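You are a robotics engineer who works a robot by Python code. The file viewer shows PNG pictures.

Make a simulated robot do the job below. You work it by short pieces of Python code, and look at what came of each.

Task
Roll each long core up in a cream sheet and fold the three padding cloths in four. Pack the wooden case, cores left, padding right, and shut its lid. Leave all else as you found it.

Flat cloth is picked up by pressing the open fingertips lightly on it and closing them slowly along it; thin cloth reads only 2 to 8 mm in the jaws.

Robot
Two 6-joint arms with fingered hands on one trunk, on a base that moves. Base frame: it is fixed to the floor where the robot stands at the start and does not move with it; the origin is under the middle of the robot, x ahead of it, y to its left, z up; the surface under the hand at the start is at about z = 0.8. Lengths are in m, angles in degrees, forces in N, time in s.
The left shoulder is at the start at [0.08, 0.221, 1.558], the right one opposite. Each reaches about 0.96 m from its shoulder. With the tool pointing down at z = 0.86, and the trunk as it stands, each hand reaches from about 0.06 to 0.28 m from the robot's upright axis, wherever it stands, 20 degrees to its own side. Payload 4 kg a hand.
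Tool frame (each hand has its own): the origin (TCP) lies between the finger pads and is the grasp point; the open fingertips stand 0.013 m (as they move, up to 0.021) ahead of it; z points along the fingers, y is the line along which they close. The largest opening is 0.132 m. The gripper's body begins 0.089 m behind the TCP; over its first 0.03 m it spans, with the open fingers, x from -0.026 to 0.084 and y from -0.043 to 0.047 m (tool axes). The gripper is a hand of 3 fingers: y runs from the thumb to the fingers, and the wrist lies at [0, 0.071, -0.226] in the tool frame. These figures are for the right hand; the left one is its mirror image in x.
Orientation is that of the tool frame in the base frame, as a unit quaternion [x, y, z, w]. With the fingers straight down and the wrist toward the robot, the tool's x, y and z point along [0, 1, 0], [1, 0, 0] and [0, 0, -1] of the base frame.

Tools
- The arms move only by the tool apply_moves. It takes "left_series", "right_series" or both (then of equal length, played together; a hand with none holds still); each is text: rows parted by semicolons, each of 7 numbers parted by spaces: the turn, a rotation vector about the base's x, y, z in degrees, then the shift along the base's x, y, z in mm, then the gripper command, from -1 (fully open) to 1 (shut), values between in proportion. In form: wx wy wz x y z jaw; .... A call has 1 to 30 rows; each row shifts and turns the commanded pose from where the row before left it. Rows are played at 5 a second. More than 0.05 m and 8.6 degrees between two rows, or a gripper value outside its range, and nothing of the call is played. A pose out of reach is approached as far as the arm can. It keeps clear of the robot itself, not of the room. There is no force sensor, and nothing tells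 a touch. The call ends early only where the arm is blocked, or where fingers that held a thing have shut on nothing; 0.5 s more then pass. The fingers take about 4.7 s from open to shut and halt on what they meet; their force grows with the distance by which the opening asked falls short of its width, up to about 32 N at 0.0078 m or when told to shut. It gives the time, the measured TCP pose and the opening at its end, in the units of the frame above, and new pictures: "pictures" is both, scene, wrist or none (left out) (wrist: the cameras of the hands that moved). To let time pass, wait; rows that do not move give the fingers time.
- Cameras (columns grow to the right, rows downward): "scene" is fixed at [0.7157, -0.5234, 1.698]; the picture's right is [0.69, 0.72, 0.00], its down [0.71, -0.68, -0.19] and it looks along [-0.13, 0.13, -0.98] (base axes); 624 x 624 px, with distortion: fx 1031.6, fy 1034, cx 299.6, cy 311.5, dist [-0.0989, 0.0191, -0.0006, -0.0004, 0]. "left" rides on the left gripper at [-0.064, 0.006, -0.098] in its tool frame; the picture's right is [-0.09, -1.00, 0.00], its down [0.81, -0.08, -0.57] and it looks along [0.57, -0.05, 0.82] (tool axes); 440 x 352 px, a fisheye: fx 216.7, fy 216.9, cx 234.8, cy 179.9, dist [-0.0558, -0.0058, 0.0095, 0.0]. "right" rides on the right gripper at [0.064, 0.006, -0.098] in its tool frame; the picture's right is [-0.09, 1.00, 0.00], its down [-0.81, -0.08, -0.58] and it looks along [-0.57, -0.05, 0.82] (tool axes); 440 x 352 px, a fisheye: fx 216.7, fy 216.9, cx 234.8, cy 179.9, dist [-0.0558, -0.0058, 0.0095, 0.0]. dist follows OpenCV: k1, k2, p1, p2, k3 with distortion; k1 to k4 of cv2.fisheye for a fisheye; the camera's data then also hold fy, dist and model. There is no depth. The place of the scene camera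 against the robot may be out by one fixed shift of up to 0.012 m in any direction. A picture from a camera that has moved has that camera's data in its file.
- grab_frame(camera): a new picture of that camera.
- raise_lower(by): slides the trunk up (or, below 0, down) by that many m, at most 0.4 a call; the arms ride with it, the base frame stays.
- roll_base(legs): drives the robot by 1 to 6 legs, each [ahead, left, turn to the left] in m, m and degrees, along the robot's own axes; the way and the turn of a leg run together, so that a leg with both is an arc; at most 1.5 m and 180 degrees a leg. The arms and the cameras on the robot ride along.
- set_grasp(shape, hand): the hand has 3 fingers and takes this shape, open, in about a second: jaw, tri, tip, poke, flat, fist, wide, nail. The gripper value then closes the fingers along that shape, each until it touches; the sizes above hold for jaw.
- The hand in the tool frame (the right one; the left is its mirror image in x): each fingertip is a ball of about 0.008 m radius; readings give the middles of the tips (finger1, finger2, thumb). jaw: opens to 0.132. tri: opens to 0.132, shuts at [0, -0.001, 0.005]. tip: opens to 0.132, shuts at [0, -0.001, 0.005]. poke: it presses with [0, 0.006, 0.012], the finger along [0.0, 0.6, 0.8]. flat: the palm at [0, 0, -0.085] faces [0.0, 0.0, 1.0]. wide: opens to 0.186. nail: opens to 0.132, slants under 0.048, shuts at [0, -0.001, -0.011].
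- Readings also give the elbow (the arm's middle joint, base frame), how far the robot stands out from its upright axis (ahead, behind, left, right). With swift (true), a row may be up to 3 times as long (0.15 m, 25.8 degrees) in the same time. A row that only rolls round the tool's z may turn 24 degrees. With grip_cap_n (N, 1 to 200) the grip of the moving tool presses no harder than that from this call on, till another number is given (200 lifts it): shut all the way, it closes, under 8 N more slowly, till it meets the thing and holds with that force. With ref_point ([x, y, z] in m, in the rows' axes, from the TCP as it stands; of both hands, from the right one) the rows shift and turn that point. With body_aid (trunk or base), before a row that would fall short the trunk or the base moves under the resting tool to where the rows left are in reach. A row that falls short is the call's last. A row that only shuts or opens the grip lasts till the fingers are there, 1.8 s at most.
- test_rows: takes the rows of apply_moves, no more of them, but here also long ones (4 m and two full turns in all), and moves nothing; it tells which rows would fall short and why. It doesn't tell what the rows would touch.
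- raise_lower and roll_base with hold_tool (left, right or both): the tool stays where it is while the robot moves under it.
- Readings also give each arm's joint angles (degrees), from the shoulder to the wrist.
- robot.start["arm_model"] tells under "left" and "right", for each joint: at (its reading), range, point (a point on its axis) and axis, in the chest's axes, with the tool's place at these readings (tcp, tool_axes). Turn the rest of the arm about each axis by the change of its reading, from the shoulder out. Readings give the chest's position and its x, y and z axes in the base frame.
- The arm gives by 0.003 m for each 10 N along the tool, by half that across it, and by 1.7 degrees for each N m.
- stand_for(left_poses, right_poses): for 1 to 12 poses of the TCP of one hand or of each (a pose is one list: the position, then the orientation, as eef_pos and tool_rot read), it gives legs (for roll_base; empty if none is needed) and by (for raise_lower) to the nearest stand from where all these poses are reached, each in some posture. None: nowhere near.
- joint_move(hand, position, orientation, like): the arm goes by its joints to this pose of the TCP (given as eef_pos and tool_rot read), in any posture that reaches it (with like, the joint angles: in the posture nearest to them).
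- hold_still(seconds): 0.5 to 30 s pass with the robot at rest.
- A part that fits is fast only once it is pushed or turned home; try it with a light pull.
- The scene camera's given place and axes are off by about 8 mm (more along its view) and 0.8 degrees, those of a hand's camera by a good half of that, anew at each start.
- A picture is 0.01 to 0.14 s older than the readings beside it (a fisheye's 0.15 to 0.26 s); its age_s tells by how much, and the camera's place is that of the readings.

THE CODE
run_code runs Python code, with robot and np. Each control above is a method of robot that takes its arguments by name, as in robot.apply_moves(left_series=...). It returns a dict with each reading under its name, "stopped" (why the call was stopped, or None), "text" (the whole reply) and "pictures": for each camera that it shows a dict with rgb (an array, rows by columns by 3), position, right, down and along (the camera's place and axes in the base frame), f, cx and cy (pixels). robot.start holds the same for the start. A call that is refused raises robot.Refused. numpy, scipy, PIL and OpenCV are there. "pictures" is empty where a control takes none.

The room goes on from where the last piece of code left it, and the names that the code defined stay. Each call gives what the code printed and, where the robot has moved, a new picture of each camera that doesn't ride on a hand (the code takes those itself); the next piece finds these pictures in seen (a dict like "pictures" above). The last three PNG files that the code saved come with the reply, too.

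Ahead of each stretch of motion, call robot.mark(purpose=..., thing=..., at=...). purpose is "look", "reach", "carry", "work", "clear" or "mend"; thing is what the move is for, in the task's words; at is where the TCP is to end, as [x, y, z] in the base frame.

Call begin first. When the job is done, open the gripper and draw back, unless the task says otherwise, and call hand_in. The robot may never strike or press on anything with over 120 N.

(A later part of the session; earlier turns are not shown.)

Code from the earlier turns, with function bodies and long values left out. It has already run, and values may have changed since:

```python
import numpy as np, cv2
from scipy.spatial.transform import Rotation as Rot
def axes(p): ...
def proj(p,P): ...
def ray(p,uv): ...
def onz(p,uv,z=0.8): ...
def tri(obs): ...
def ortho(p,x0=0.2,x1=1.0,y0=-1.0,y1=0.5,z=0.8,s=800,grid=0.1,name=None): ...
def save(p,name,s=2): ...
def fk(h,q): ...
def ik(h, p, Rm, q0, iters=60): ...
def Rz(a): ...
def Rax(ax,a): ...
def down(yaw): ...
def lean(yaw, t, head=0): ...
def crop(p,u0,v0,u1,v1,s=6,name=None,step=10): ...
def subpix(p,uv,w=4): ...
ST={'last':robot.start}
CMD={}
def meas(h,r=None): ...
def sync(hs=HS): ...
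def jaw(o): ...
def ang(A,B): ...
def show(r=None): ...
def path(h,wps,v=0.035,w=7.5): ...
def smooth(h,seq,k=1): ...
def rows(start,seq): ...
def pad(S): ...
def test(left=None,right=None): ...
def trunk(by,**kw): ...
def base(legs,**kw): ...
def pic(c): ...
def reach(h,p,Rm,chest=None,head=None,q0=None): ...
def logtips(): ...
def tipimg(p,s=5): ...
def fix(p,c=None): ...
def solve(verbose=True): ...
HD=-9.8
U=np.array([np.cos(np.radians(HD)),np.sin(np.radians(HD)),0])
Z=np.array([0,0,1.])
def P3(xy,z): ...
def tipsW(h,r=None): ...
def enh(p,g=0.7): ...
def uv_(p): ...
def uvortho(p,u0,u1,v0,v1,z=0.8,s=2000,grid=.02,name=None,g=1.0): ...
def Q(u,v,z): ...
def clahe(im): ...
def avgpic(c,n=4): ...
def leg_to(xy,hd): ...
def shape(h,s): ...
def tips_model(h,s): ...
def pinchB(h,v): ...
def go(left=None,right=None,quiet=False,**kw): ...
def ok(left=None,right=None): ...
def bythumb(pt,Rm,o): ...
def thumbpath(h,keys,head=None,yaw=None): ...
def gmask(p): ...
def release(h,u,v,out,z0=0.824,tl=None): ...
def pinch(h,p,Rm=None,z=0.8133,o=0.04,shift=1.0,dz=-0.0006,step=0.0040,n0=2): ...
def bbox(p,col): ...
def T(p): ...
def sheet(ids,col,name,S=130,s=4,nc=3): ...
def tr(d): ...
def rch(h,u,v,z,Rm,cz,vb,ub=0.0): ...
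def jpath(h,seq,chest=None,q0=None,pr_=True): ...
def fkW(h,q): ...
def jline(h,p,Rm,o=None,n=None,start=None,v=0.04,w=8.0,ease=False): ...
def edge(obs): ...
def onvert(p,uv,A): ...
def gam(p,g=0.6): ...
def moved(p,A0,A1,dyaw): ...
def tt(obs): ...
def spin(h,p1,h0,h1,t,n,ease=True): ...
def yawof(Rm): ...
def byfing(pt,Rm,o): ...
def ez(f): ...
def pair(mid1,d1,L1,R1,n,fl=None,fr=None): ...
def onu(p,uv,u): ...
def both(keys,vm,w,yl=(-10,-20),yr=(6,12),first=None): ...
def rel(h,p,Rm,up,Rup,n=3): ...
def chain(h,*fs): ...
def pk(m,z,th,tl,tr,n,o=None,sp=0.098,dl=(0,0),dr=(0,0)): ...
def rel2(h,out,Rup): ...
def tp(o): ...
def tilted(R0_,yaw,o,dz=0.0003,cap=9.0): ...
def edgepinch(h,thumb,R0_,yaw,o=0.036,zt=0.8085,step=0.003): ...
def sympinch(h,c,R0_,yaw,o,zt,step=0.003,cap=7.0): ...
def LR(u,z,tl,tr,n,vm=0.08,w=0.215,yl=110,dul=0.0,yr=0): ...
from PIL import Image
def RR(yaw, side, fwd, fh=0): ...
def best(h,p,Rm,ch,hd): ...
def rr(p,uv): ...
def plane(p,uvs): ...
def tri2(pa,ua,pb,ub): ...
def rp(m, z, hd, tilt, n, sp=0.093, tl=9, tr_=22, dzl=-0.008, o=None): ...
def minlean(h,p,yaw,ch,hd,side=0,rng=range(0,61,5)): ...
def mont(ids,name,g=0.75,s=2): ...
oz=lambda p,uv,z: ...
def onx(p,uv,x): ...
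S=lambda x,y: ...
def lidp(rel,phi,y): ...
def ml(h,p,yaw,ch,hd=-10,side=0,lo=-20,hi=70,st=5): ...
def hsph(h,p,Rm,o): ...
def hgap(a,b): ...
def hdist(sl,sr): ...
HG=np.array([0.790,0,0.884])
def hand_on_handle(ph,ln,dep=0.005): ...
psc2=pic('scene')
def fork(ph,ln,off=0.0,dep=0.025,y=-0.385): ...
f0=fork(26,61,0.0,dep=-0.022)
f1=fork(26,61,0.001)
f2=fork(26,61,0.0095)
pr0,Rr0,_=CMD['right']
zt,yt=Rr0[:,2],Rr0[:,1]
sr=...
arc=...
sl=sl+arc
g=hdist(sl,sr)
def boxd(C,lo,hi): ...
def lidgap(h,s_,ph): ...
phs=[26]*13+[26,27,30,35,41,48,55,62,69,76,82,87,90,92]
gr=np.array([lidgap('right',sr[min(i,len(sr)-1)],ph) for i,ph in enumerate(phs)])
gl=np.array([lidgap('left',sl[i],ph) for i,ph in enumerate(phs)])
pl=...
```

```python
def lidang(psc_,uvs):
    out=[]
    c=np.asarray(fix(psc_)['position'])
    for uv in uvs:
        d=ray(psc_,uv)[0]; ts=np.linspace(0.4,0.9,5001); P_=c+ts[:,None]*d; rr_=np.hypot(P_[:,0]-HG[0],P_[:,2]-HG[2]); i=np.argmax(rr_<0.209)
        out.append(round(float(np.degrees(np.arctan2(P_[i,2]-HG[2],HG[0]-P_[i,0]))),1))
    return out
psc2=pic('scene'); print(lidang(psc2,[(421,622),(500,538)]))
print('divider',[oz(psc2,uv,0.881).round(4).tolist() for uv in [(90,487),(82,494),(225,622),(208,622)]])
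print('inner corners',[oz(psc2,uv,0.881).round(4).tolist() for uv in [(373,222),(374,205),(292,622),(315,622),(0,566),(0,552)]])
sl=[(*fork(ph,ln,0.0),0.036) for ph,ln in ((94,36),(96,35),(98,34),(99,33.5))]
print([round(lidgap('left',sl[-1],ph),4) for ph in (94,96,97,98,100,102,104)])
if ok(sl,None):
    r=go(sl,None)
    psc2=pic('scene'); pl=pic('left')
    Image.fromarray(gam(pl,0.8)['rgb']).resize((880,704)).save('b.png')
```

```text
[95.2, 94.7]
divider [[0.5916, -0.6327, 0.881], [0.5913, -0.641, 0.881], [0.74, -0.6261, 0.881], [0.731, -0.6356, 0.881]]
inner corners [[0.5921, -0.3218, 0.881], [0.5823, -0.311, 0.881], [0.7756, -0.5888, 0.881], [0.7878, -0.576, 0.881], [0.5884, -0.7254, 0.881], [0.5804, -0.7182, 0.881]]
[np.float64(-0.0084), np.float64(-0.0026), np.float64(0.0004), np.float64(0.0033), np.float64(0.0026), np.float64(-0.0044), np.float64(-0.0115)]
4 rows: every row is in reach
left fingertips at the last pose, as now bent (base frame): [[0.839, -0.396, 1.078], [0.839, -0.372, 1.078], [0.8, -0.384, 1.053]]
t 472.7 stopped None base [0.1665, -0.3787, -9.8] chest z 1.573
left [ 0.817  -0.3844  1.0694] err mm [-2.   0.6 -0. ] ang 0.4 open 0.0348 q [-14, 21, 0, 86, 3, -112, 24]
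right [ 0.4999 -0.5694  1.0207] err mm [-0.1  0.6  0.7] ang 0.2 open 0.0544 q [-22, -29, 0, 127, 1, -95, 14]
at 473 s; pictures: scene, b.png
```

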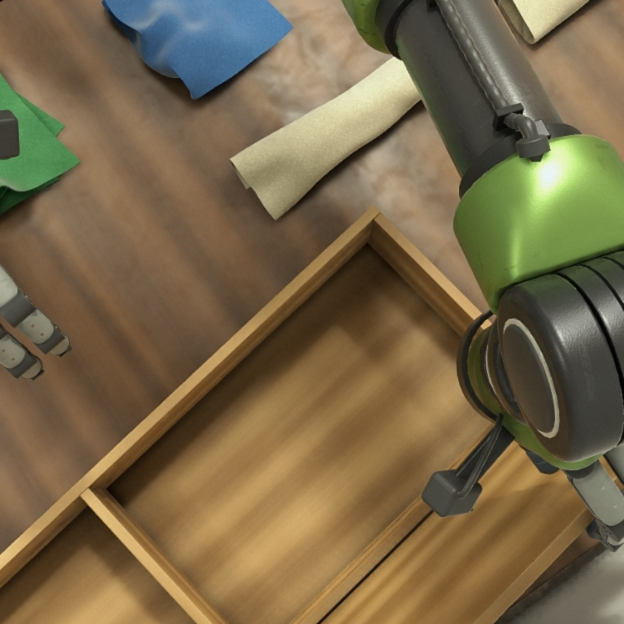

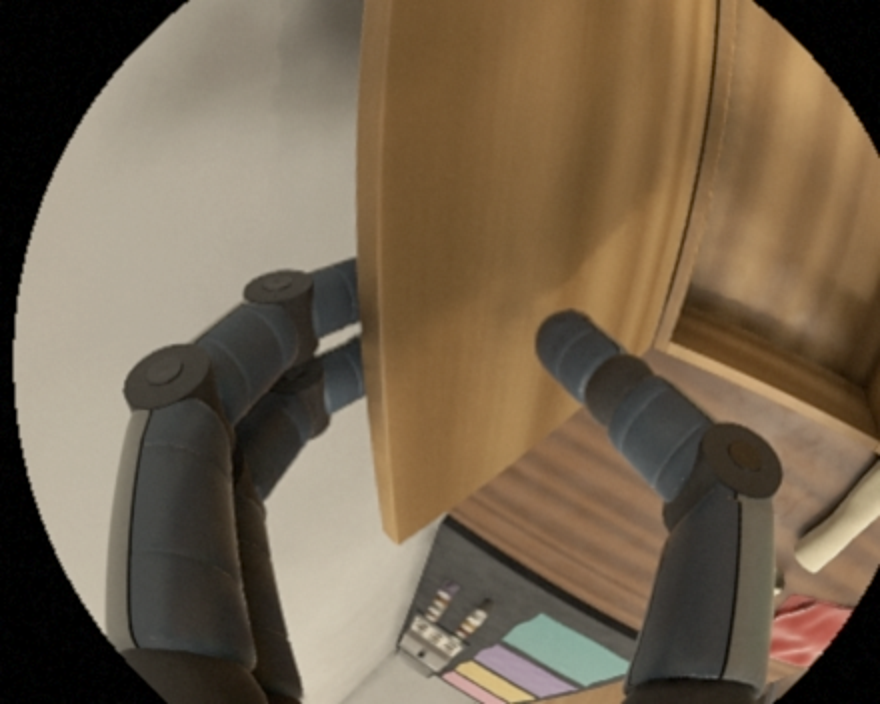

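```python
print(lidang(psc2,[(495,622),(585,527)]))
sl=[(*fork(ph,ln,0.0,dep=dp),o) for ph,ln,dp,o in ((100.5,32,0.027,0.041),(102,30,0.029,0.046),(103.5,28,0.031,0.051),(105,26,0.032,0.056),(106,25,0.033,0.060))]
print([(ph,round(float(lidgap('left',sl[-1],ph)),4)) for ph in (98,99,100,102,104,106,108,110,112)])
C,r_=hsph('left',*sl[-1]); print('max u',((C@U)+r_).max())
if ok(sl,None):
    r=go(sl,None)
    psc2=pic('scene'); pl=pic('left')
    Image.fromarray(gam(pl,0.8)['rgb']).resize((880,704)).save('b.png')
```

```text
[103.7, 103.5]
[(98, -0.0056), (99, -0.0029), (100, -0.0003), (102, 0.0051), (104, 0.0104), (106, 0.012), (108, 0.0054), (110, 0.0003), (112, -0.0055)]
max u 0.9448728646491341
5 rows: every row is in reach
left fingertips at the last pose, as now bent (base frame): [[0.864, -0.396, 1.063], [0.864, -0.372, 1.064], [0.816, -0.384, 1.041]]
t 474.2 stopped None base [0.1665, -0.3787, -9.8] chest z 1.573
left [ 0.838  -0.3843  1.0572] err mm [-1.3  0.7  0.3] ang 0.5 open 0.0592 q [-12, 29, 0, 72, 6, -115, 23]
right [ 0.5    -0.5695  1.0206] err mm [0.  0.5 0.6] ang 0.2 open 0.0544 q [-22, -29, 0, 127, 1, -95, 14]
at 474 s; pictures: scene, b.png
```

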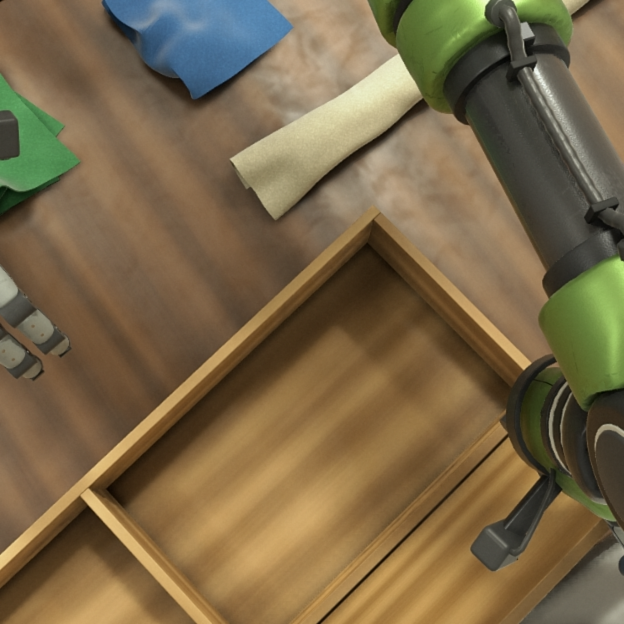

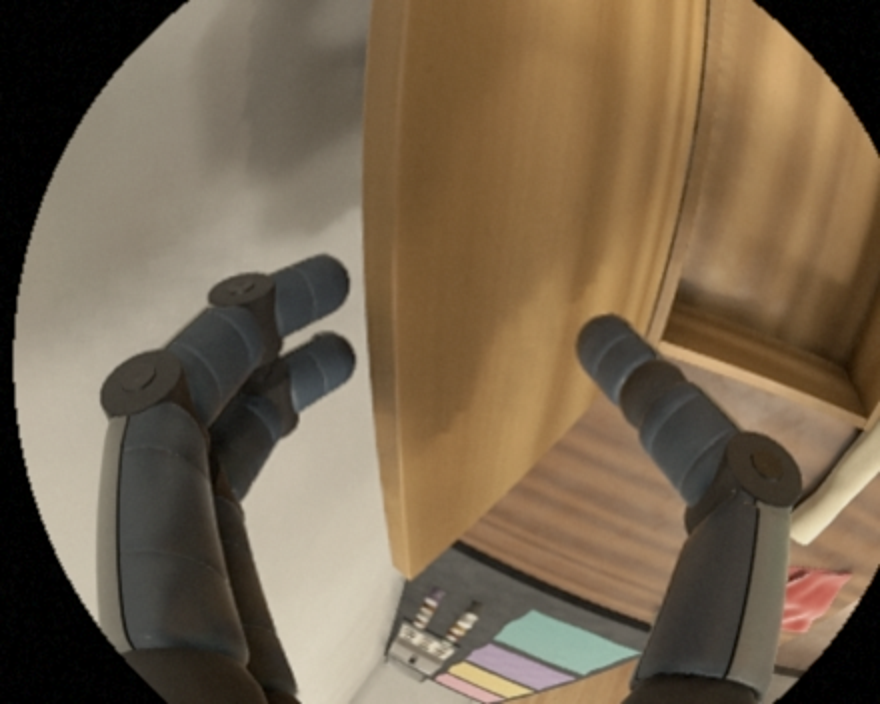

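```python
print('lid',lidang(psc2,[(518,622),(605,530)]))
def tool_pt(p,uv,xpl,h):
    # point on plane x=xpl in tool frame
    sx=1 if h=='right' else -1
    cam=np.array([sx*0.064,0.006,-0.098]); rt=np.array([-0.09,sx*1.0,0.0]); dn=np.array([-sx*0.81,-0.08,-0.58]); al=np.array([-sx*0.57,-0.05,0.82])
    d=ray(p,uv)[0]; q=fix(p); loc=np.array([d@q['right'],d@q['down'],d@q['along']]); dt=loc[0]*rt+loc[1]*dn+loc[2]*al
    return cam+dt*(sx*xpl-cam[0])/dt[0]
prr=pic('right')
print('open .054 finger PIP',tool_pt(prr,(381,193),0.023,'right').round(4),'DIP',tool_pt(prr,(336.5,150),0.021,'right').round(4),'thumb PIP',tool_pt(prr,(100,233),0.012,'right').round(4))
print('open 0 finger PIP',tool_pt(prr,(334,187.5),0.023,'right').round(4),'DIP',tool_pt(prr,(278.5,149.5),0.021,'right').round(4),'thumb PIP',tool_pt(prr,(140,219.5),0.012,'right').round(4))
print('open .04 finger PIP',tool_pt(prr,(372,192),0.023,'right').round(4),'thumb PIP',tool_pt(prr,(108,228),0.012,'right').round(4))
# floor: inner bottom corner at front-left
for z_ in (0.805,0.81,0.815): print(z_,oz(psc2,(368,243),z_).round(4),oz(psc2,(106,488),z_).round(4))
print('back wall',[oz(psc2,uv,0.881).round(4).tolist() for uv in [(400,519),(408,529),(501,421),(507,430)]])
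_=crop(psc2,330,190,430,280,s=8,name='c.png')
_=uvortho(psc2,0.44,0.62,-0.32,0.06,z=0.826,s=2500,name='d.png')
```

```text
lid [106.6, 106.3]
open .054 finger PIP [ 0.023   0.0508 -0.053 ] DIP [ 0.021   0.0478 -0.0188] thumb PIP [ 0.012  -0.0534 -0.0521]
open 0 finger PIP [ 0.023   0.0342 -0.0474] DIP [ 0.021   0.0213 -0.0154] thumb PIP [ 0.012  -0.0359 -0.0442]
open .04 finger PIP [ 0.023   0.0473 -0.0519] thumb PIP [ 0.012  -0.0502 -0.0491]
0.805 [ 0.5913 -0.3199  0.805 ] [ 0.5902 -0.6334  0.805 ]
0.81 [ 0.592 -0.321  0.81 ] [ 0.5909 -0.6328  0.81  ]
0.815 [ 0.5927 -0.3221  0.815 ] [ 0.5916 -0.6322  0.815 ]
back wall [[0.7773, -0.4739, 0.881], [0.7871, -0.4748, 0.881], [0.7787, -0.3623, 0.881], [0.787, -0.3639, 0.881]]
at 474 s; pictures: c.png, d.png
```

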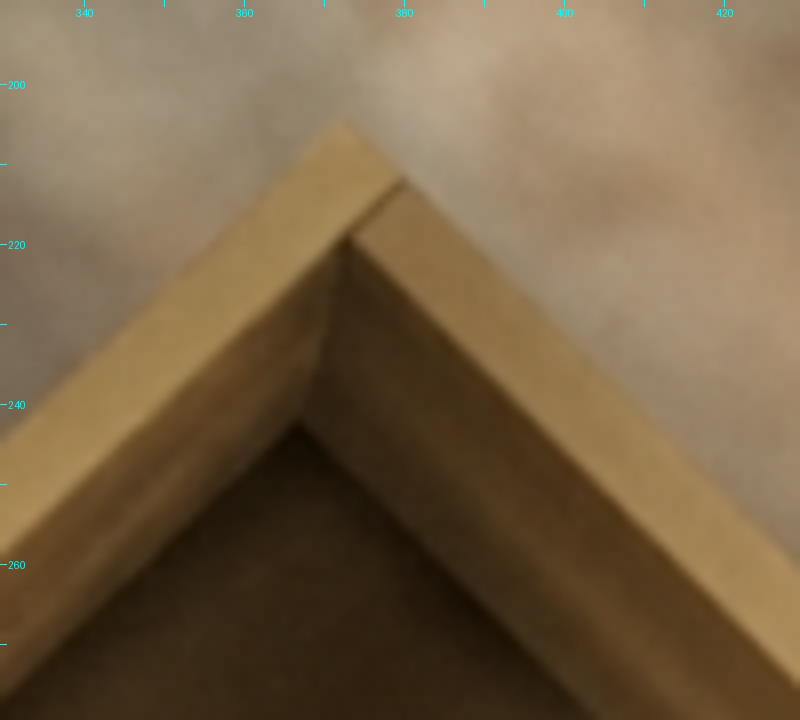

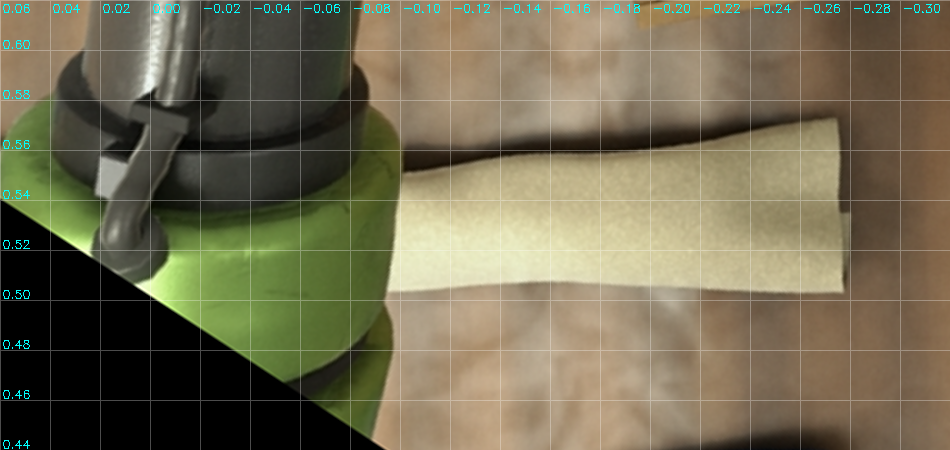

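```python
def hsph(h,p,Rm,o):
    sx=1 if h=='right' else -1; S_=[]
    for x,sg in ((0.012,1),(-0.012,1),(0,-1)):
        e=0.0015*(sg<0); xx=lambda k:x*k
        a=np.array([x,sg*(o/2+0.008+e/2),0.005]); b=np.array([x*1.05,sg*(min(0.0213+0.49*o,0.074)+e),-0.0154-0.06*o]); c=np.array([x*1.1,sg*(min(0.035+0.32*o,0.07)+e),-0.046-0.11*o]); m=np.array([x*1.2,sg*0.03,-0.094])
        S_+=[(a,0.008),((a+b)/2,0.0085),(b,0.0095),(b+(c-b)/3,0.01),(b+2*(c-b)/3,0.0105),(c,0.0118),(c+(m-c)/3,0.0115),(c+2*(m-c)/3,0.0115),(m,0.013)]
    S_+=[((0,0.012,-0.114),0.032),((0,-0.012,-0.114),0.032),((0,0,-0.15),0.041),((0,0.03,-0.19),0.048),((0,0.071,-0.226),0.058),((sx*0.068,0.006,-0.106),0.021),((sx*0.04,0.004,-0.125),0.02)]
    C=np.array([s_[0] for s_ in S_],float); return C@Rm.T+p,np.array([s_[1] for s_ in S_])
WALLS=[((0.581,-0.839,0.8),(0.592,-0.311,0.881)),((0.778,-0.839,0.8),(0.789,-0.311,0.881)),((0.581,-0.321,0.8),(0.789,-0.311,0.881)),((0.581,-0.839,0.8),(0.789,-0.829,0.881)),((0.581,-0.640,0.8),(0.789,-0.631,0.881)),((0.581,-0.839,0.8),(0.789,-0.311,0.810))]
LID=104.5
def casegap(h,s_,each=False):
    C,r_=hsph(h,*s_); g=[(boxd(C,np.array(a),np.array(b))-r_).min() for a,b in WALLS]+[lidgap(h,s_,LID),(C[:,2]-r_).min()-0.801]
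    return np.round(g,4) if each else min(g)
def armpts(h,q,chest=None,head=None):
    m=robot.start['arm_model'][h]; Rr_=np.eye(3); tt_=np.zeros(3); P_=[]
    for i in range(7):
        pt=Rr_@np.array(m['point'][i])+tt_; P_.append(pt)
        ax=np.array(m['axis'][i])
        if np.linalg.norm(ax)<0.5: continue
        Ri=Rot.from_rotvec(Rr_@ax/np.linalg.norm(ax)*np.radians(q[i]-m['at'][i])).as_matrix()
        Rr_=Ri@Rr_; tt_=Ri@(tt_-pt)+pt
    ch_=np.array(ST['last']['chest position']) if chest is None else chest; hd=ST['last']['robot x, y, heading'][2] if head is None else head
    return np.array(P_)@Rz(hd).T+ch_
print(armpts('left',ST['last']['left_joint angles'])[3],ST['last']['left_elbow'])
def asph(h,s_,q,chest=None,head=None):
    P_=armpts(h,q,chest,head); C,r_=hsph(h,*s_)
    E=[P_[1]+(P_[3]-P_[1])*f for f in (0,.25,.5,.75,1)]+[P_[4]+(P_[5]-P_[4])*f for f in (-0.2,0,.25,.5,.75)]
    return np.vstack([C,E]),np.r_[r_,[0.065]*5,[0.055,0.05,0.045,0.045,0.05]]
def armgap(sl,sr,chest=None,head=None,q0=None):
    S_,n=pad({h:s_ for h,s_ in (('left',sl),('right',sr)) if s_}); q={h:(ST['last'][h+'_joint angles'] if q0 is None else q0[h]) for h in ('left','right')}; out=[]
    for i in range(n):
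        X={}
        for h in q:
            s_=S_[h][i] if h in S_ else CMD[h]; q[h],e=reach(h,s_[0],s_[1],chest=chest,head=head,q0=q[h]); X[h]=asph(h,s_,q[h],chest,head)
        out.append((np.linalg.norm(X['left'][0][:,None]-X['right'][0][None],axis=2)-X['left'][1][:,None]-X['right'][1][None]).min())
    return np.round(out,3)
pA=Q(0.527,0.146,0.8205); pB=Q(0.532,-0.148,0.8205)
RA=lean(HD,5,HD); RB=lean(HD+2,9,HD+2)
p_,R_,_=CMD['left']
sl=smooth('left',path('left',[(p_+[0.003,0.02,0.03],RR(0,0,33),0.06,2),(p_+[-0.01,0.08,0.055],RR(0,0,42),0.062,2),(Q(0.70,0.02,1.05),lean(HD+3,38,HD),0.07,6),(Q(0.54,0.14,0.94),lean(HD,18,HD),0.074,6),(pA+0.06*Z-0.006*U,lean(HD,9,HD),0.074,3)]),1)
sr=smooth('right',path('right',[(CMD['right'][0],None,None,4),(Q(0.56,-0.30,0.98),lean(HD+3,30,HD),0.066,6),(Q(0.525,-0.16,0.92),lean(HD+2,16,HD),0.074,6),(pB+0.06*Z-0.008*U,lean(HD+2,11,HD+2),0.074,3)]),1)
_=jpath('left',sl[::3]); _=jpath('right',sr[::3])
print(armgap(sl,sr)); print(np.round([casegap('left',s_) for s_ in sl],3)); print(np.round([casegap('right',s_) for s_ in sr],3)); print(ok(sl,sr))
print(reach('right',pB,RB),reach('left',pA,RA))
```

```text
[ 0.48171601 -0.25393364  1.26477106] [0.484, -0.257, 1.264]
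[ 0.892 -0.226  1.072] [-12, 28, 0, 76, 4, -114, 23] 0.000
[ 0.865 -0.159  1.106] [-6, 15, 0, 98, -1, -111, 16] 0.000
[ 0.785 -0.07   1.081] [7, 4, 0, 109, 1, -113, -1] 0.000
[0.7   0.018 1.048] [25, -5, 0, 113, 1, -111, -22] 0.000
[0.62  0.08  0.995] [37, -6, 0, 108, -7, -112, -38] 0.000
[0.545 0.135 0.94 ] [48, -5, 0, 98, -17, -108, -51] 0.000
[0.521 0.146 0.881] [47, -1, 0, 83, -23, -103, -49] 0.000
[ 0.59  -0.477  1.02 ] [-20, -28, 0, 126, 2, -96, 13] 0.000
[ 0.588 -0.469  1.018] [-22, -28, 0, 126, 2, -95, 15] 0.000
[ 0.575 -0.388  1.   ] [-41, -19, 0, 118, 3, -102, 37] 0.000
[ 0.56  -0.302  0.979] [-53, -7, 0, 106, 7, -106, 52] 0.000
[ 0.542 -0.23   0.95 ] [-58, 3, 0, 91, 14, -104, 58] 0.000
[ 0.526 -0.165  0.919] [-61, 13, 0, 73, 21, -99, 60] 0.000
[ 0.524 -0.148  0.881] [-60, 19, 0, 57, 24, -93, 55] 0.000
[0.207 0.207 0.21  0.211 0.202 0.188 0.175 0.163 0.149 0.133 0.121 0.109
 0.098 0.089 0.082 0.078 0.079 0.084 0.088]
[0.013 0.014 0.02  0.03  0.038 0.062 0.098 0.136 0.175 0.208 0.194 0.177
 0.161 0.144 0.128 0.112 0.094 0.077 0.059]
[0.145 0.145 0.145 0.143 0.141 0.138 0.135 0.129 0.122 0.113 0.104 0.093
 0.084 0.076 0.07  0.07  0.068 0.066 0.058]
19 rows: every row is in reach
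left fingertips at the last pose, as now bent (base frame): [[0.573, 0.037, 0.881], [0.576, 0.061, 0.882], [0.5, 0.062, 0.87]]
right fingertips at the last pose, as now bent (base frame): [[0.527, -0.228, 0.883], [0.523, -0.252, 0.883], [0.456, -0.23, 0.87]]
True
(array([-58.21209542,  31.28578028,   0.        ,  25.64673613,
        26.26526417, -76.88666899,  45.58124821]), np.float64(3.577022118822265e-05)) (array([ 44.91457187,   5.527071  ,   0.        ,  64.59633561,
       -24.20700684, -96.00708332, -41.84890999]), np.float64(1.7704943655474286e-05))
at 474 s; pictures: scene
```

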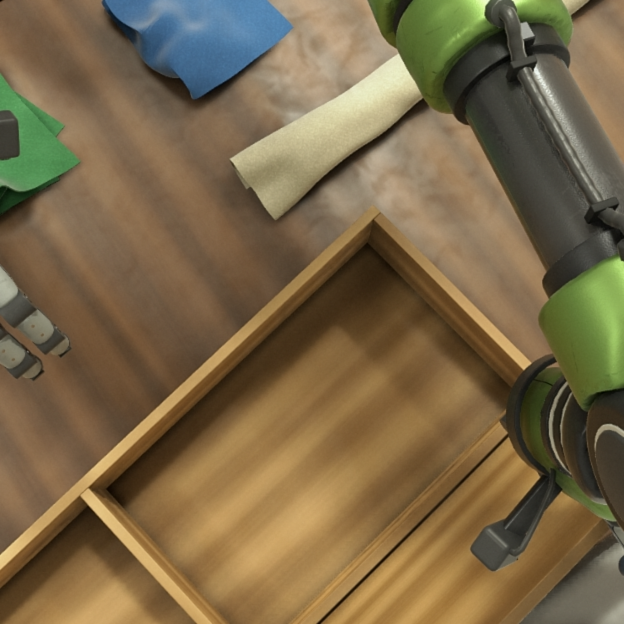

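```python
robot.mark(purpose='reach',thing='rolled cores',at=pB.tolist())
r=go(sl,sr)
pl=pic('left'); prr=pic('right')
Image.fromarray(np.hstack([gam(pl,0.9)['rgb'],gam(prr,0.9)['rgb']])).resize((1760,704)).save('b.png')
_=uvortho(pl,0.45,0.61,-0.02,0.32,z=0.826,s=2600,name='c.png')
_=uvortho(prr,0.45,0.61,-0.32,0.02,z=0.826,s=2600,name='d.png')
```

```text
t 479.2 stopped None base [0.1665, -0.3787, -9.8] chest z 1.573
left [0.5375 0.0561 0.881 ] err mm [-0.7  0.9  0.5] ang 0.3 open 0.074 q [48, -1, 0, 84, -23, -103, -50]
right [ 0.4903 -0.2349  0.8812] err mm [-0.9  0.1  0.7] ang 0.2 open 0.0727 q [-60, 19, 0, 58, 24, -93, 56]
at 479 s; pictures: scene, b.png, c.png, d.png
```

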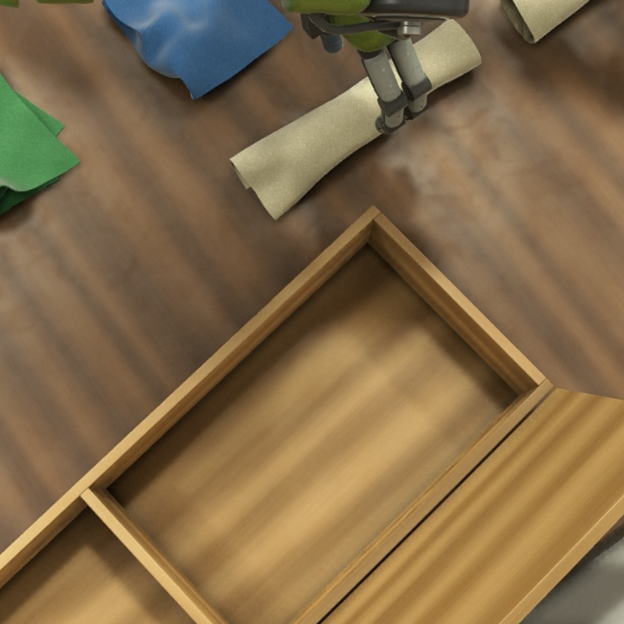

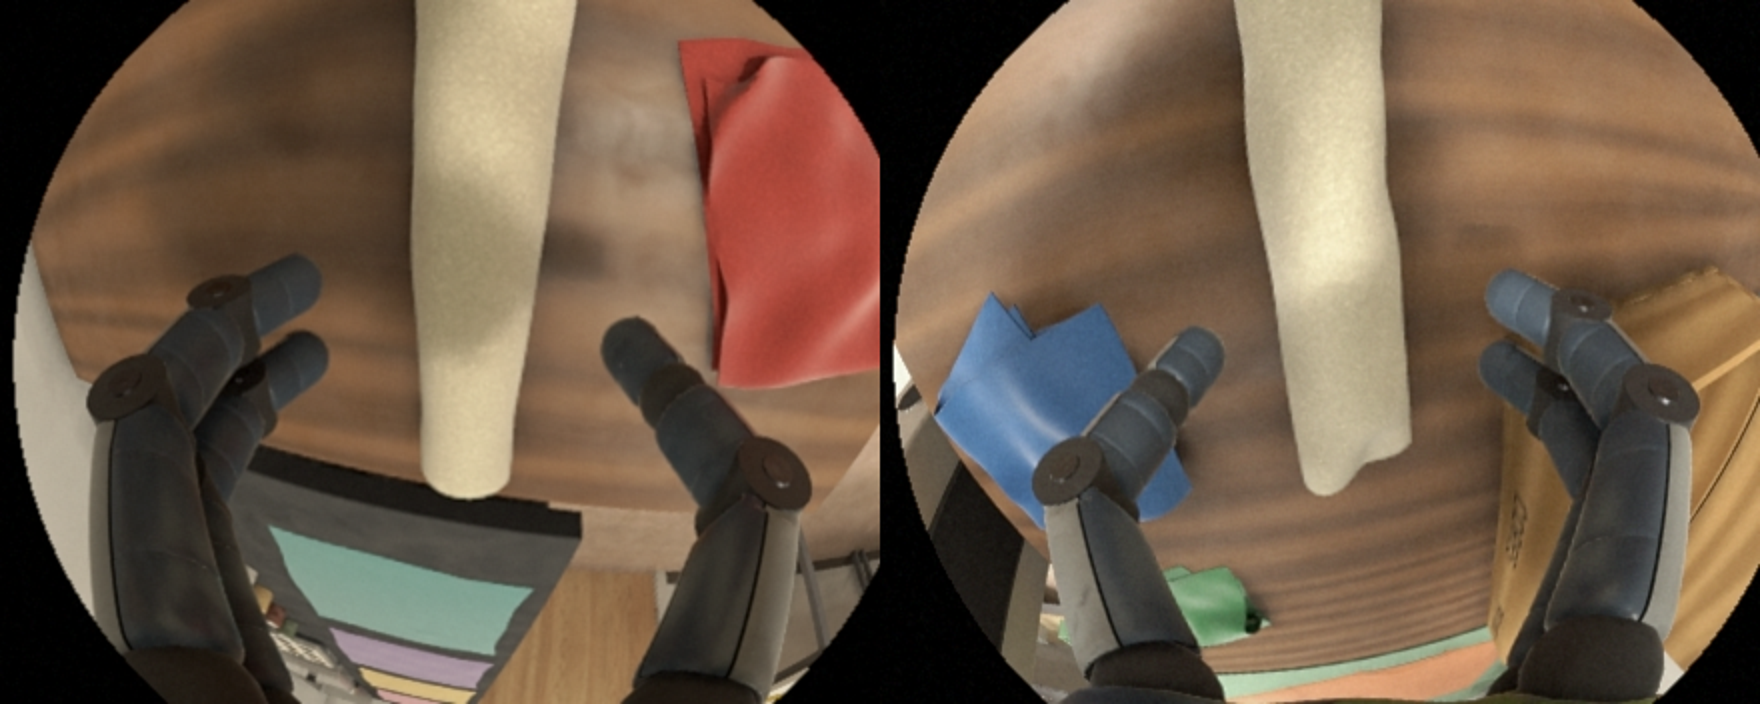

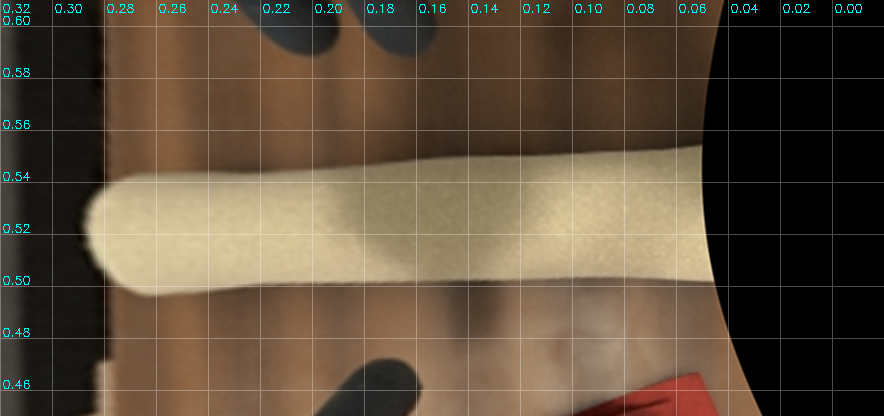

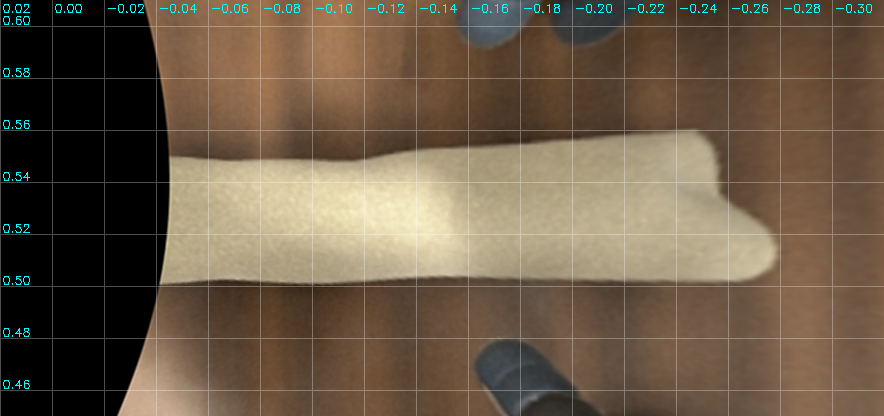

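```python
pA=Q(0.526,0.146,0.8215); pB=Q(0.5285,-0.148,0.823)
RA=lean(HD+1.5,4,HD); RB=lean(HD+2,8,HD+2)
print(reach('right',pB,RB))
sl=path('left',[(pA+0.02*Z,RA,0.07,2),(pA,None,0.068,2),(None,None,0.028,9),(None,None,None,2)])
sr=path('right',[(pB+0.02*Z,RB,0.07,2),(pB,None,0.068,2),(None,None,0.028,9),(None,None,None,2)])
if ok(sl,sr):
    r=go(sl,sr,grip_cap_n=12)
    pl=pic('left'); prr=pic('right')
    Image.fromarray(np.hstack([gam(pl,0.9)['rgb'],gam(prr,0.9)['rgb']])).resize((1760,704)).save('b.png')
```

```text
(array([-57.98038166,  30.15574715,   0.        ,  28.14888258,
        26.86876209, -78.85667211,  45.79287888]), np.float64(1.5203538763539107e-05))
15 rows: every row is in reach
left fingertips at the last pose, as now bent (base frame): [[0.584, 0.037, 0.82], [0.588, 0.06, 0.82], [0.497, 0.062, 0.815]]
right fingertips at the last pose, as now bent (base frame): [[0.541, -0.23, 0.825], [0.537, -0.254, 0.825], [0.45, -0.23, 0.813]]
t 483.9 stopped None base [0.1665, -0.3787, -9.8] chest z 1.573
left [0.5423 0.055  0.8218] err mm [-0.9  0.7  0.3] ang 0.3 open 0.0368 q [46, 5, 0, 65, -24, -97, -42]
right [ 0.4949 -0.2352  0.8229] err mm [-0.7  0.6 -0.1] ang 0.2 open 0.0349 q [-59, 30, 0, 30, 27, -79, 47]
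at 484 s; pictures: scene, b.png
```

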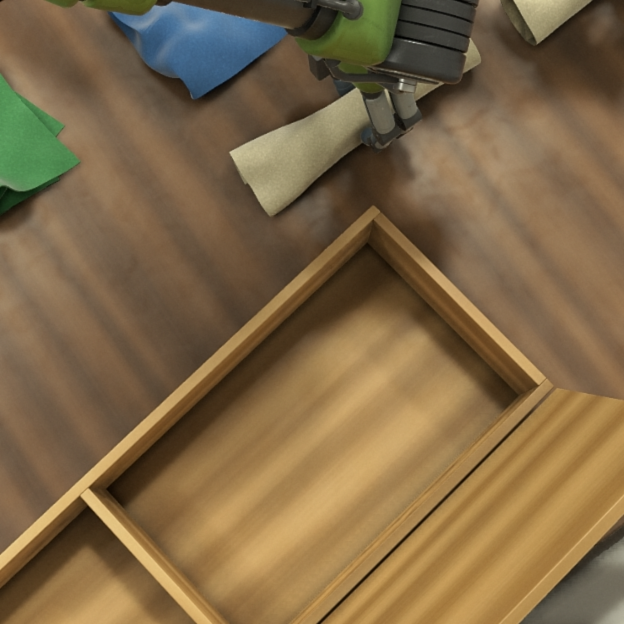

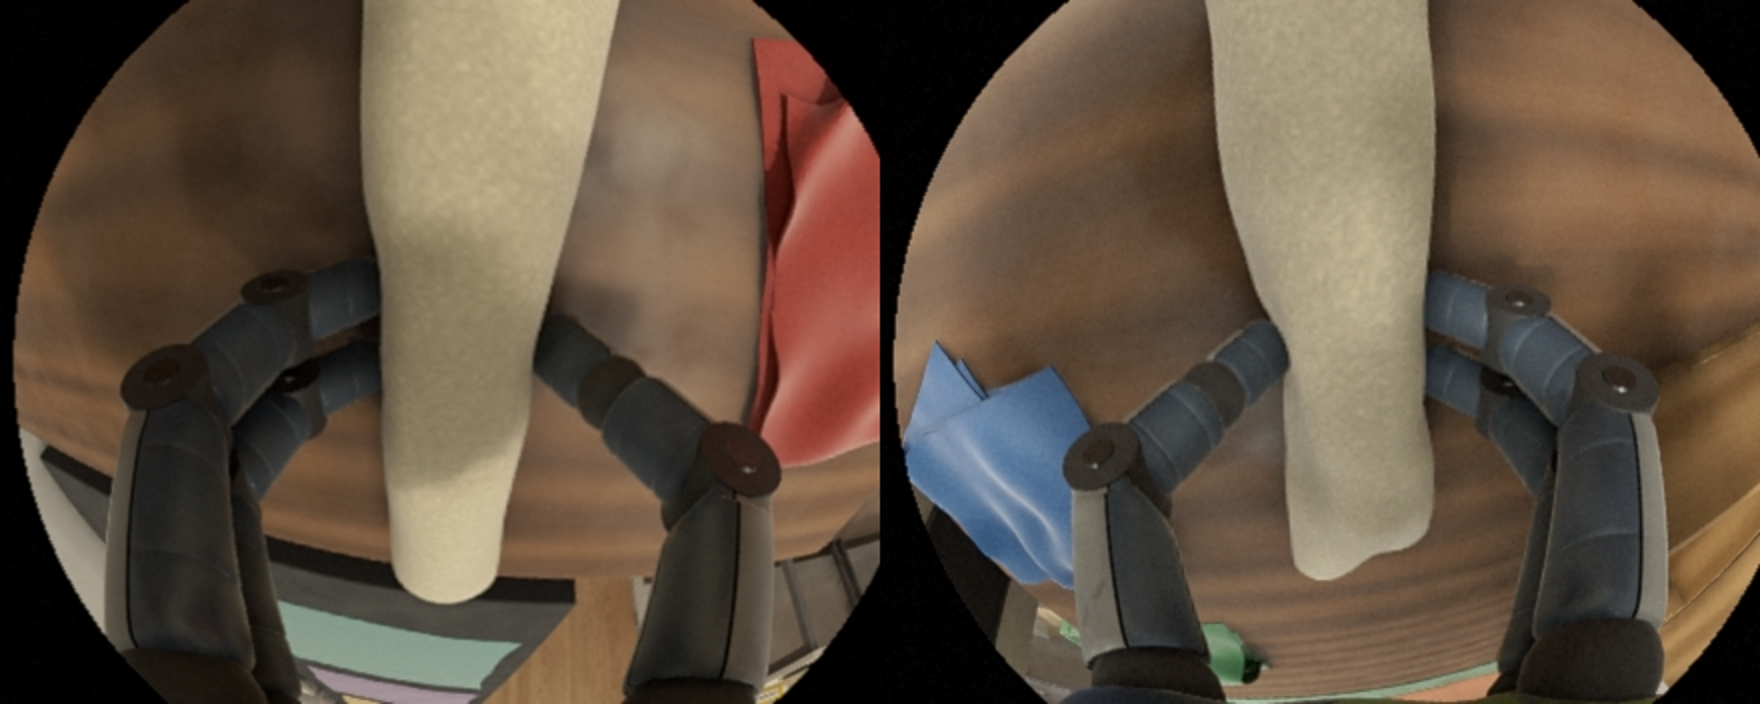

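```python
def rollgap(s_,flap=0.045):
    p_,R_,_=s_; ax=R_[:,0]; C=np.array([p_+ax*t_+dz*Z for t_ in np.linspace(-0.128,0.128,9) for dz in (0,-(flap-0.022))]); 
    return min((boxd(C,np.array(a),np.array(b))-0.022).min() for a,b in WALLS[:5])
CMD['left'][2]=0.026; CMD['right'][2]=0.025
sr=smooth('right',path('right',[(pB+0.015*Z,None,None,2),(pB+0.075*Z+0.005*U,lean(HD+2,14,HD),None,3),(Q(0.575,-0.19,0.955),lean(HD+4,22,HD+4),None,3),(np.array([0.69,-0.44,0.96]),RR(-1,0,26),None,7),(np.array([0.735,-0.476,0.925]),RR(0,0,27),None,3),(np.array([0.742,-0.476,0.885]),RR(0,0,27),None,2)]),1)
sl=smooth('left',path('left',[(pA+0.015*Z,None,None,2),(pA+0.075*Z,lean(HD+1.5,10,HD),None,4),(Q(0.60,0.07,0.94),lean(HD+4,20,HD+4),None,7),(Q(0.655,-0.04,0.95),lean(HD+7,24,HD+7),None,7)]),1)
_=jpath('left',sl[::3]); _=jpath('right',sr[::3])
print(armgap(sl,sr)); print(np.round([rollgap(s_) for s_ in sl],3)); print(np.round([rollgap(s_) for s_ in sr],3)); print(np.round([casegap('right',s_) for s_ in sr],3)); print(ok(sl,sr))
```

```text
[0.526 0.146 0.829] [44, 5, 0, 67, -24, -99, -41] 0.000
[0.526 0.146 0.866] [46, 1, 0, 78, -23, -104, -45] 0.000
[0.537 0.135 0.903] [45, -2, 0, 89, -20, -107, -46] 0.000
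[0.568 0.103 0.921] [40, -4, 0, 94, -15, -109, -40] 0.000
[0.599 0.069 0.939] [34, -6, 0, 99, -11, -110, -32] 0.000
[0.624 0.023 0.944] [25, -8, 0, 101, -7, -111, -22] 0.000
[ 0.647 -0.024  0.949] [17, -8, 0, 102, -3, -111, -11] 0.000
[ 0.528 -0.148  0.83 ] [-58, 28, 0, 34, 27, -82, 47] 0.000
[ 0.532 -0.148  0.878] [-59, 20, 0, 56, 23, -92, 55] 0.000
[ 0.561 -0.176  0.936] [-57, 12, 0, 77, 17, -101, 56] 0.000
[ 0.626 -0.226  0.956] [-48, 10, 0, 83, 12, -105, 45] 0.000
[ 0.703 -0.28   0.959] [-37, 12, 0, 80, 8, -105, 31] 0.000
[ 0.772 -0.325  0.948] [-28, 17, 0, 72, 5, -102, 19] 0.000
[ 0.809 -0.343  0.905] [-25, 23, 0, 55, 4, -91, 15] 0.000
[0.104 0.102 0.095 0.089 0.085 0.089 0.098 0.111 0.136 0.159 0.169 0.18
 0.191 0.201 0.207 0.208 0.207 0.203 0.194 0.184]
[0.223 0.223 0.223 0.223 0.223 0.22  0.209 0.195 0.181 0.168 0.156 0.144
 0.131 0.117 0.101 0.086 0.071 0.057 0.044 0.034]
[0.073 0.072 0.071 0.07  0.065 0.056 0.048 0.044 0.035 0.03  0.031 0.032
 0.034 0.034 0.032 0.023 0.014 0.009 0.005 0.005]
[0.014 0.024 0.04  0.06  0.075 0.068 0.066 0.069 0.067 0.058 0.055 0.057
 0.066 0.077 0.085 0.07  0.052 0.037 0.026 0.01 ]
20 rows: every row is in reach
left fingertips at the last pose, as now bent (base frame): [[0.664, -0.163, 0.957], [0.664, -0.139, 0.956], [0.617, -0.149, 0.938]]
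right fingertips at the last pose, as now bent (base frame): [[0.765, -0.464, 0.892], [0.765, -0.488, 0.892], [0.72, -0.476, 0.87]]
True
at 484 s; pictures: scene
```

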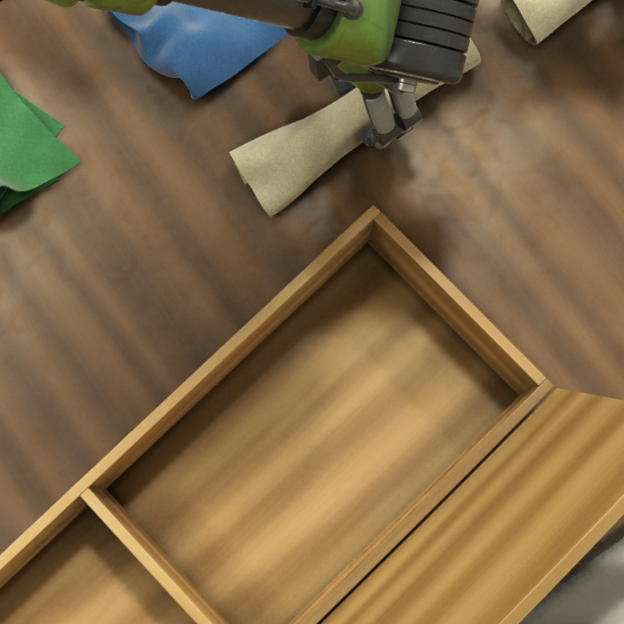

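```python
robot.mark(purpose='carry',thing='rolled core B',at=[0.728,-0.476,0.834])
r=go(sl[:7],sr[:7]); SL,SR=sl[7:],sr[7:]
pl=pic('left'); prr=pic('right')
Image.fromarray(np.hstack([gam(pl,0.9)['rgb'],gam(prr,0.9)['rgb']])).resize((1760,704)).save('b.png')
```

```text
!!!! STOPPED/SHORT stopped in row 6 (left hand): the held thing left the tool; the commanded pose is now the measured one []
t 485.9 stopped stopped in row 6 (left hand): the held thing left the tool; the commanded pose is now the measured one base [0.1665, -0.3787, -9.8] chest z 1.573
left [0.542  0.0549 0.8824] err mm [ -9.7  13.1 -20.3] ang 2.8 open 0.0262 q [48, 0, 0, 83, -22, -105, -48]
right [ 0.5021 -0.2421  0.8989] err mm [-20.9  26.8 -37.1] ang 5.6 open 0.0238 q [-60, 18, 0, 64, 22, -96, 57]
at 486 s; pictures: scene, b.png
```

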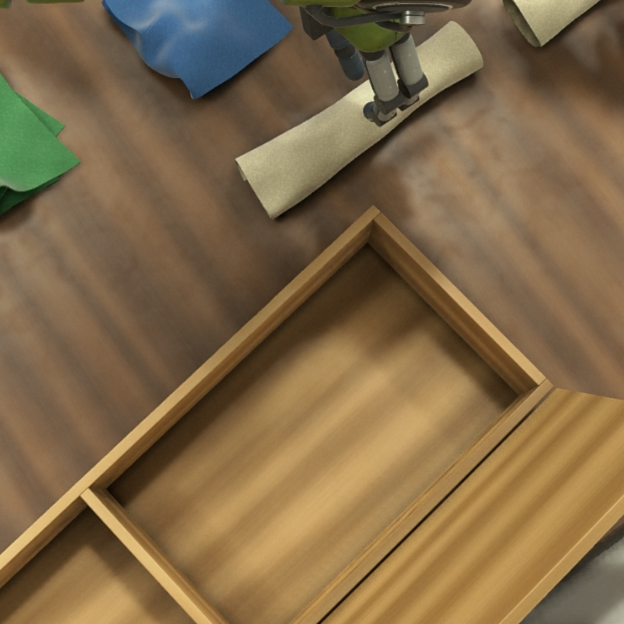

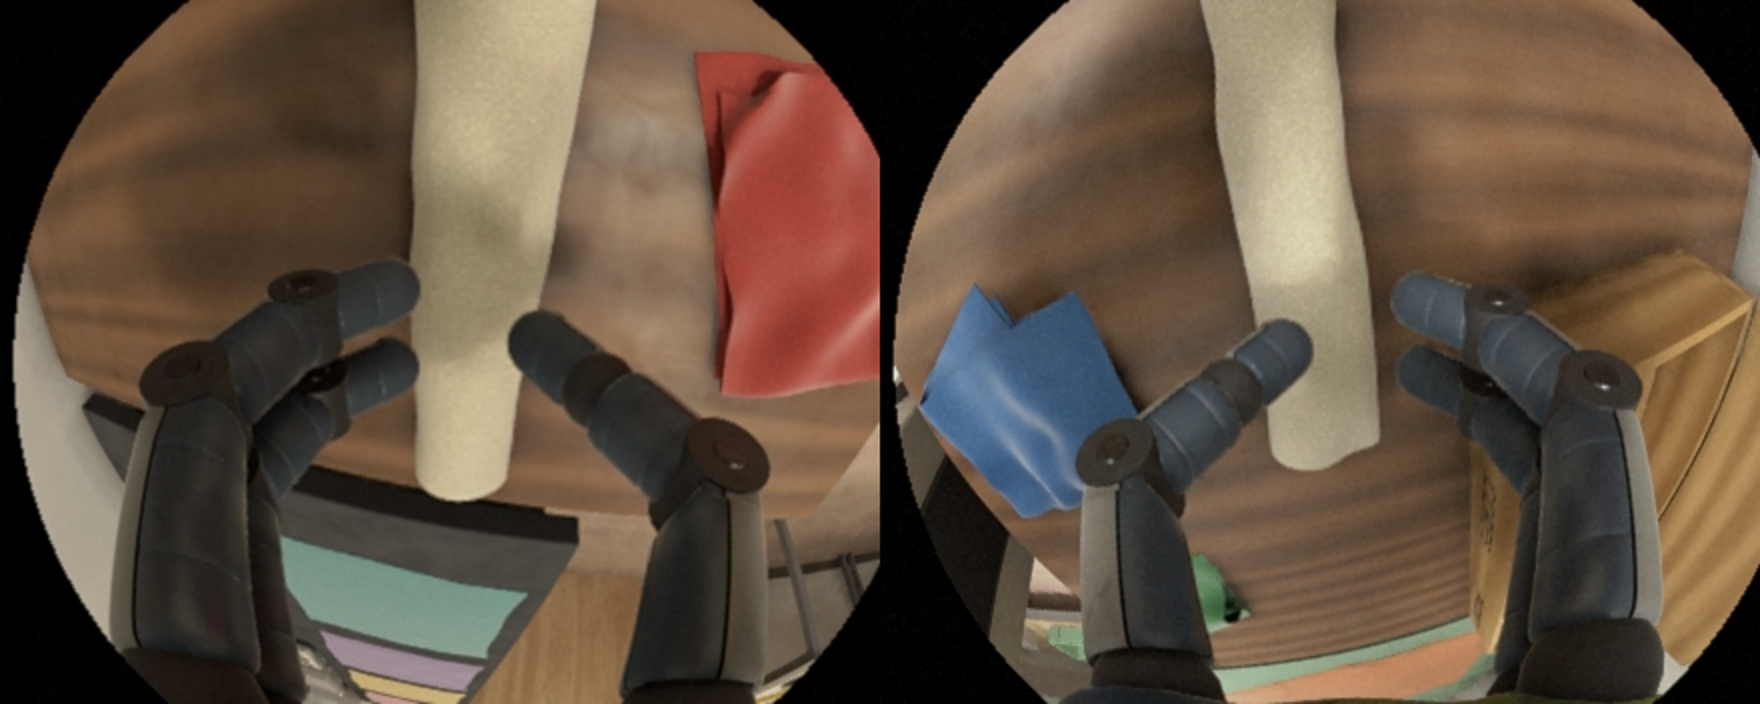

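```python
_=uvortho(pl,0.45,0.61,-0.02,0.32,z=0.826,s=2600,name='c.png')
_=uvortho(prr,0.45,0.61,-0.32,0.02,z=0.826,s=2600,name='d.png')
psc2=pic('scene'); _=uvortho(psc2,0.45,0.61,-0.32,0.10,z=0.826,s=2400,name='a.png')
ch=np.array(ST['last']['chest position'])
for dz in (0,0.045):
    c_=ch-dz*Z
    print(dz,[ (ln,round(reach('right',P3(pB,0.8155),lean(HD+2,ln,HD),chest=c_,head=-9.8)[1],4),round(reach('left',P3(pA,0.8155),lean(HD+2,ln,HD),chest=c_,head=-9.8)[1],4)) for ln in (0,2,4)])
    print('  far',ml('right',(0.728,-0.476,0.828),0,c_,lo=0,st=2),'near',ml('left',(0.666,-0.476,0.826),0,c_,lo=0,st=2))
```

```text
0 [(0, np.float64(0.0176), np.float64(0.0)), (2, np.float64(0.0142), np.float64(0.0)), (4, np.float64(0.008), np.float64(0.0))]
  far 26 near 12
0.045 [(0, np.float64(0.0001), np.float64(0.0001)), (2, np.float64(0.0001), np.float64(0.0001)), (4, np.float64(0.0), np.float64(0.0))]
  far 16 near 2
at 486 s; pictures: c.png, d.png, a.png
```

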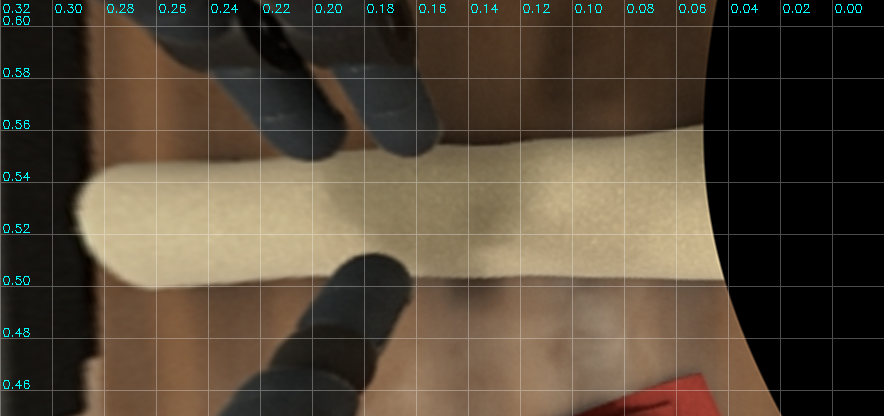

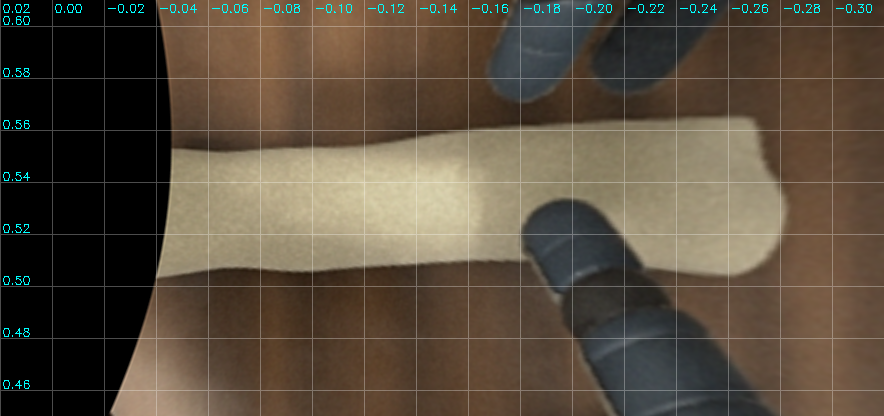

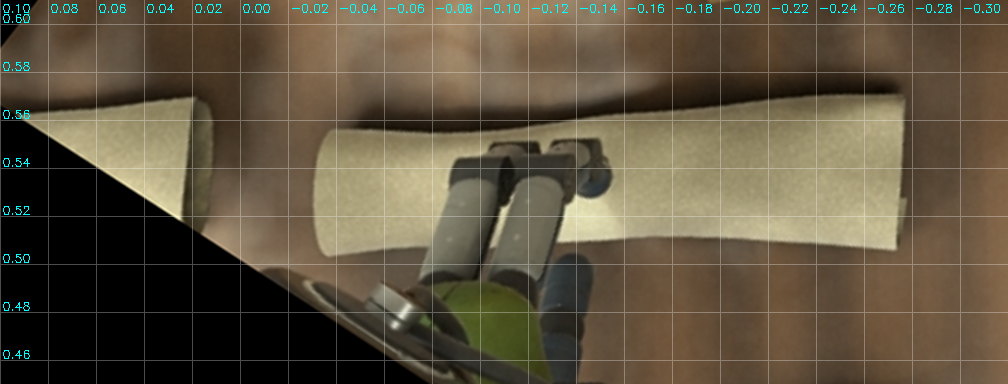

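```python
pA=Q(0.529,0.146,0.815); pB=Q(0.535,-0.151,0.815)
RA=lean(HD+2,1.0,HD); RB=lean(HD+2.5,1.0,HD+2)
sl=path('left',[(P3(pA,0.882),lean(HD+2,3,HD),0.058,5),(P3(pA,0.874),RA,0.072,3)])
sr=path('right',[(P3(pB,0.888),lean(HD+2.5,5,HD),0.056,5),(P3(pB,0.874),RB,0.072,3)])
if ok(sl,sr):
    robot.mark(purpose='mend',thing='rolled cores',at=pB.tolist())
    r=go(sl,sr,grip_cap_n=200,quiet=True)
    r=trunk(-0.045)
    sl=path('left',[(pA,RA,0.069,2),(None,None,None,1),(None,None,0.04,6),(None,None,0.0,8),(None,None,None,2)])
    sr=path('right',[(pB,RB,0.069,2),(None,None,None,1),(None,None,0.04,6),(None,None,0.0,8),(None,None,None,2)])
    if ok(sl,sr):
        r=go(sl,sr)
        print(ST['last']['left_fingertips'],ST['last']['right_fingertips'])
        pl=pic('left'); prr=pic('right')
        Image.fromarray(np.hstack([gam(pl,0.9)['rgb'],gam(prr,0.9)['rgb']])).resize((1760,704)).save('b.png')
```

```text
8 rows: every row is in reach
left fingertips at the last pose, as now bent (base frame): [[0.565, 0.039, 0.869], [0.567, 0.063, 0.869], [0.524, 0.057, 0.87]]
right fingertips at the last pose, as now bent (base frame): [[0.523, -0.23, 0.868], [0.52, -0.254, 0.869], [0.48, -0.237, 0.869]]
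t 489.2 stopped None base [0.1665, -0.3787, -9.8] chest z 1.5277
left [0.5464 0.0544 0.8293] err mm [0. 0. 0.] ang 0.0 open 0.0716 q [44, 4, 0, 76, -26, -108, -44]
right [ 0.502  -0.2397  0.8295] err mm [0. 0. 0.] ang 0.0 open 0.0715 q [-55, 26, 0, 44, 30, -95, 49]
19 rows: every row is in reach
left fingertips at the last pose, as now bent (base frame): [[0.587, 0.036, 0.81], [0.591, 0.059, 0.81], [0.501, 0.059, 0.81]]
right fingertips at the last pose, as now bent (base frame): [[0.546, -0.234, 0.81], [0.542, -0.257, 0.81], [0.456, -0.234, 0.81]]
t 495.9 stopped None base [0.1665, -0.3787, -9.8] chest z 1.5281
left [0.5455 0.0538 0.8139] err mm [-0.6 -0.  -1.1] ang 0.3 open 0.034 q [44, 5, 0, 72, -26, -106, -42]
right [ 0.5002 -0.24    0.8143] err mm [-1.3 -0.1 -0.7] ang 0.4 open 0.0329 q [-55, 28, 0, 39, 30, -92, 46]
[[-0.0116, 0.023, 0.0053], [0.011, 0.0253, 0.0047], [-0.0004, -0.02, 0.0018]] [[0.0118, 0.0247, 0.0051], [-0.0119, 0.025, 0.0047], [0.0004, -0.0198, 0.0019]]
at 496 s; pictures: scene, b.png
```

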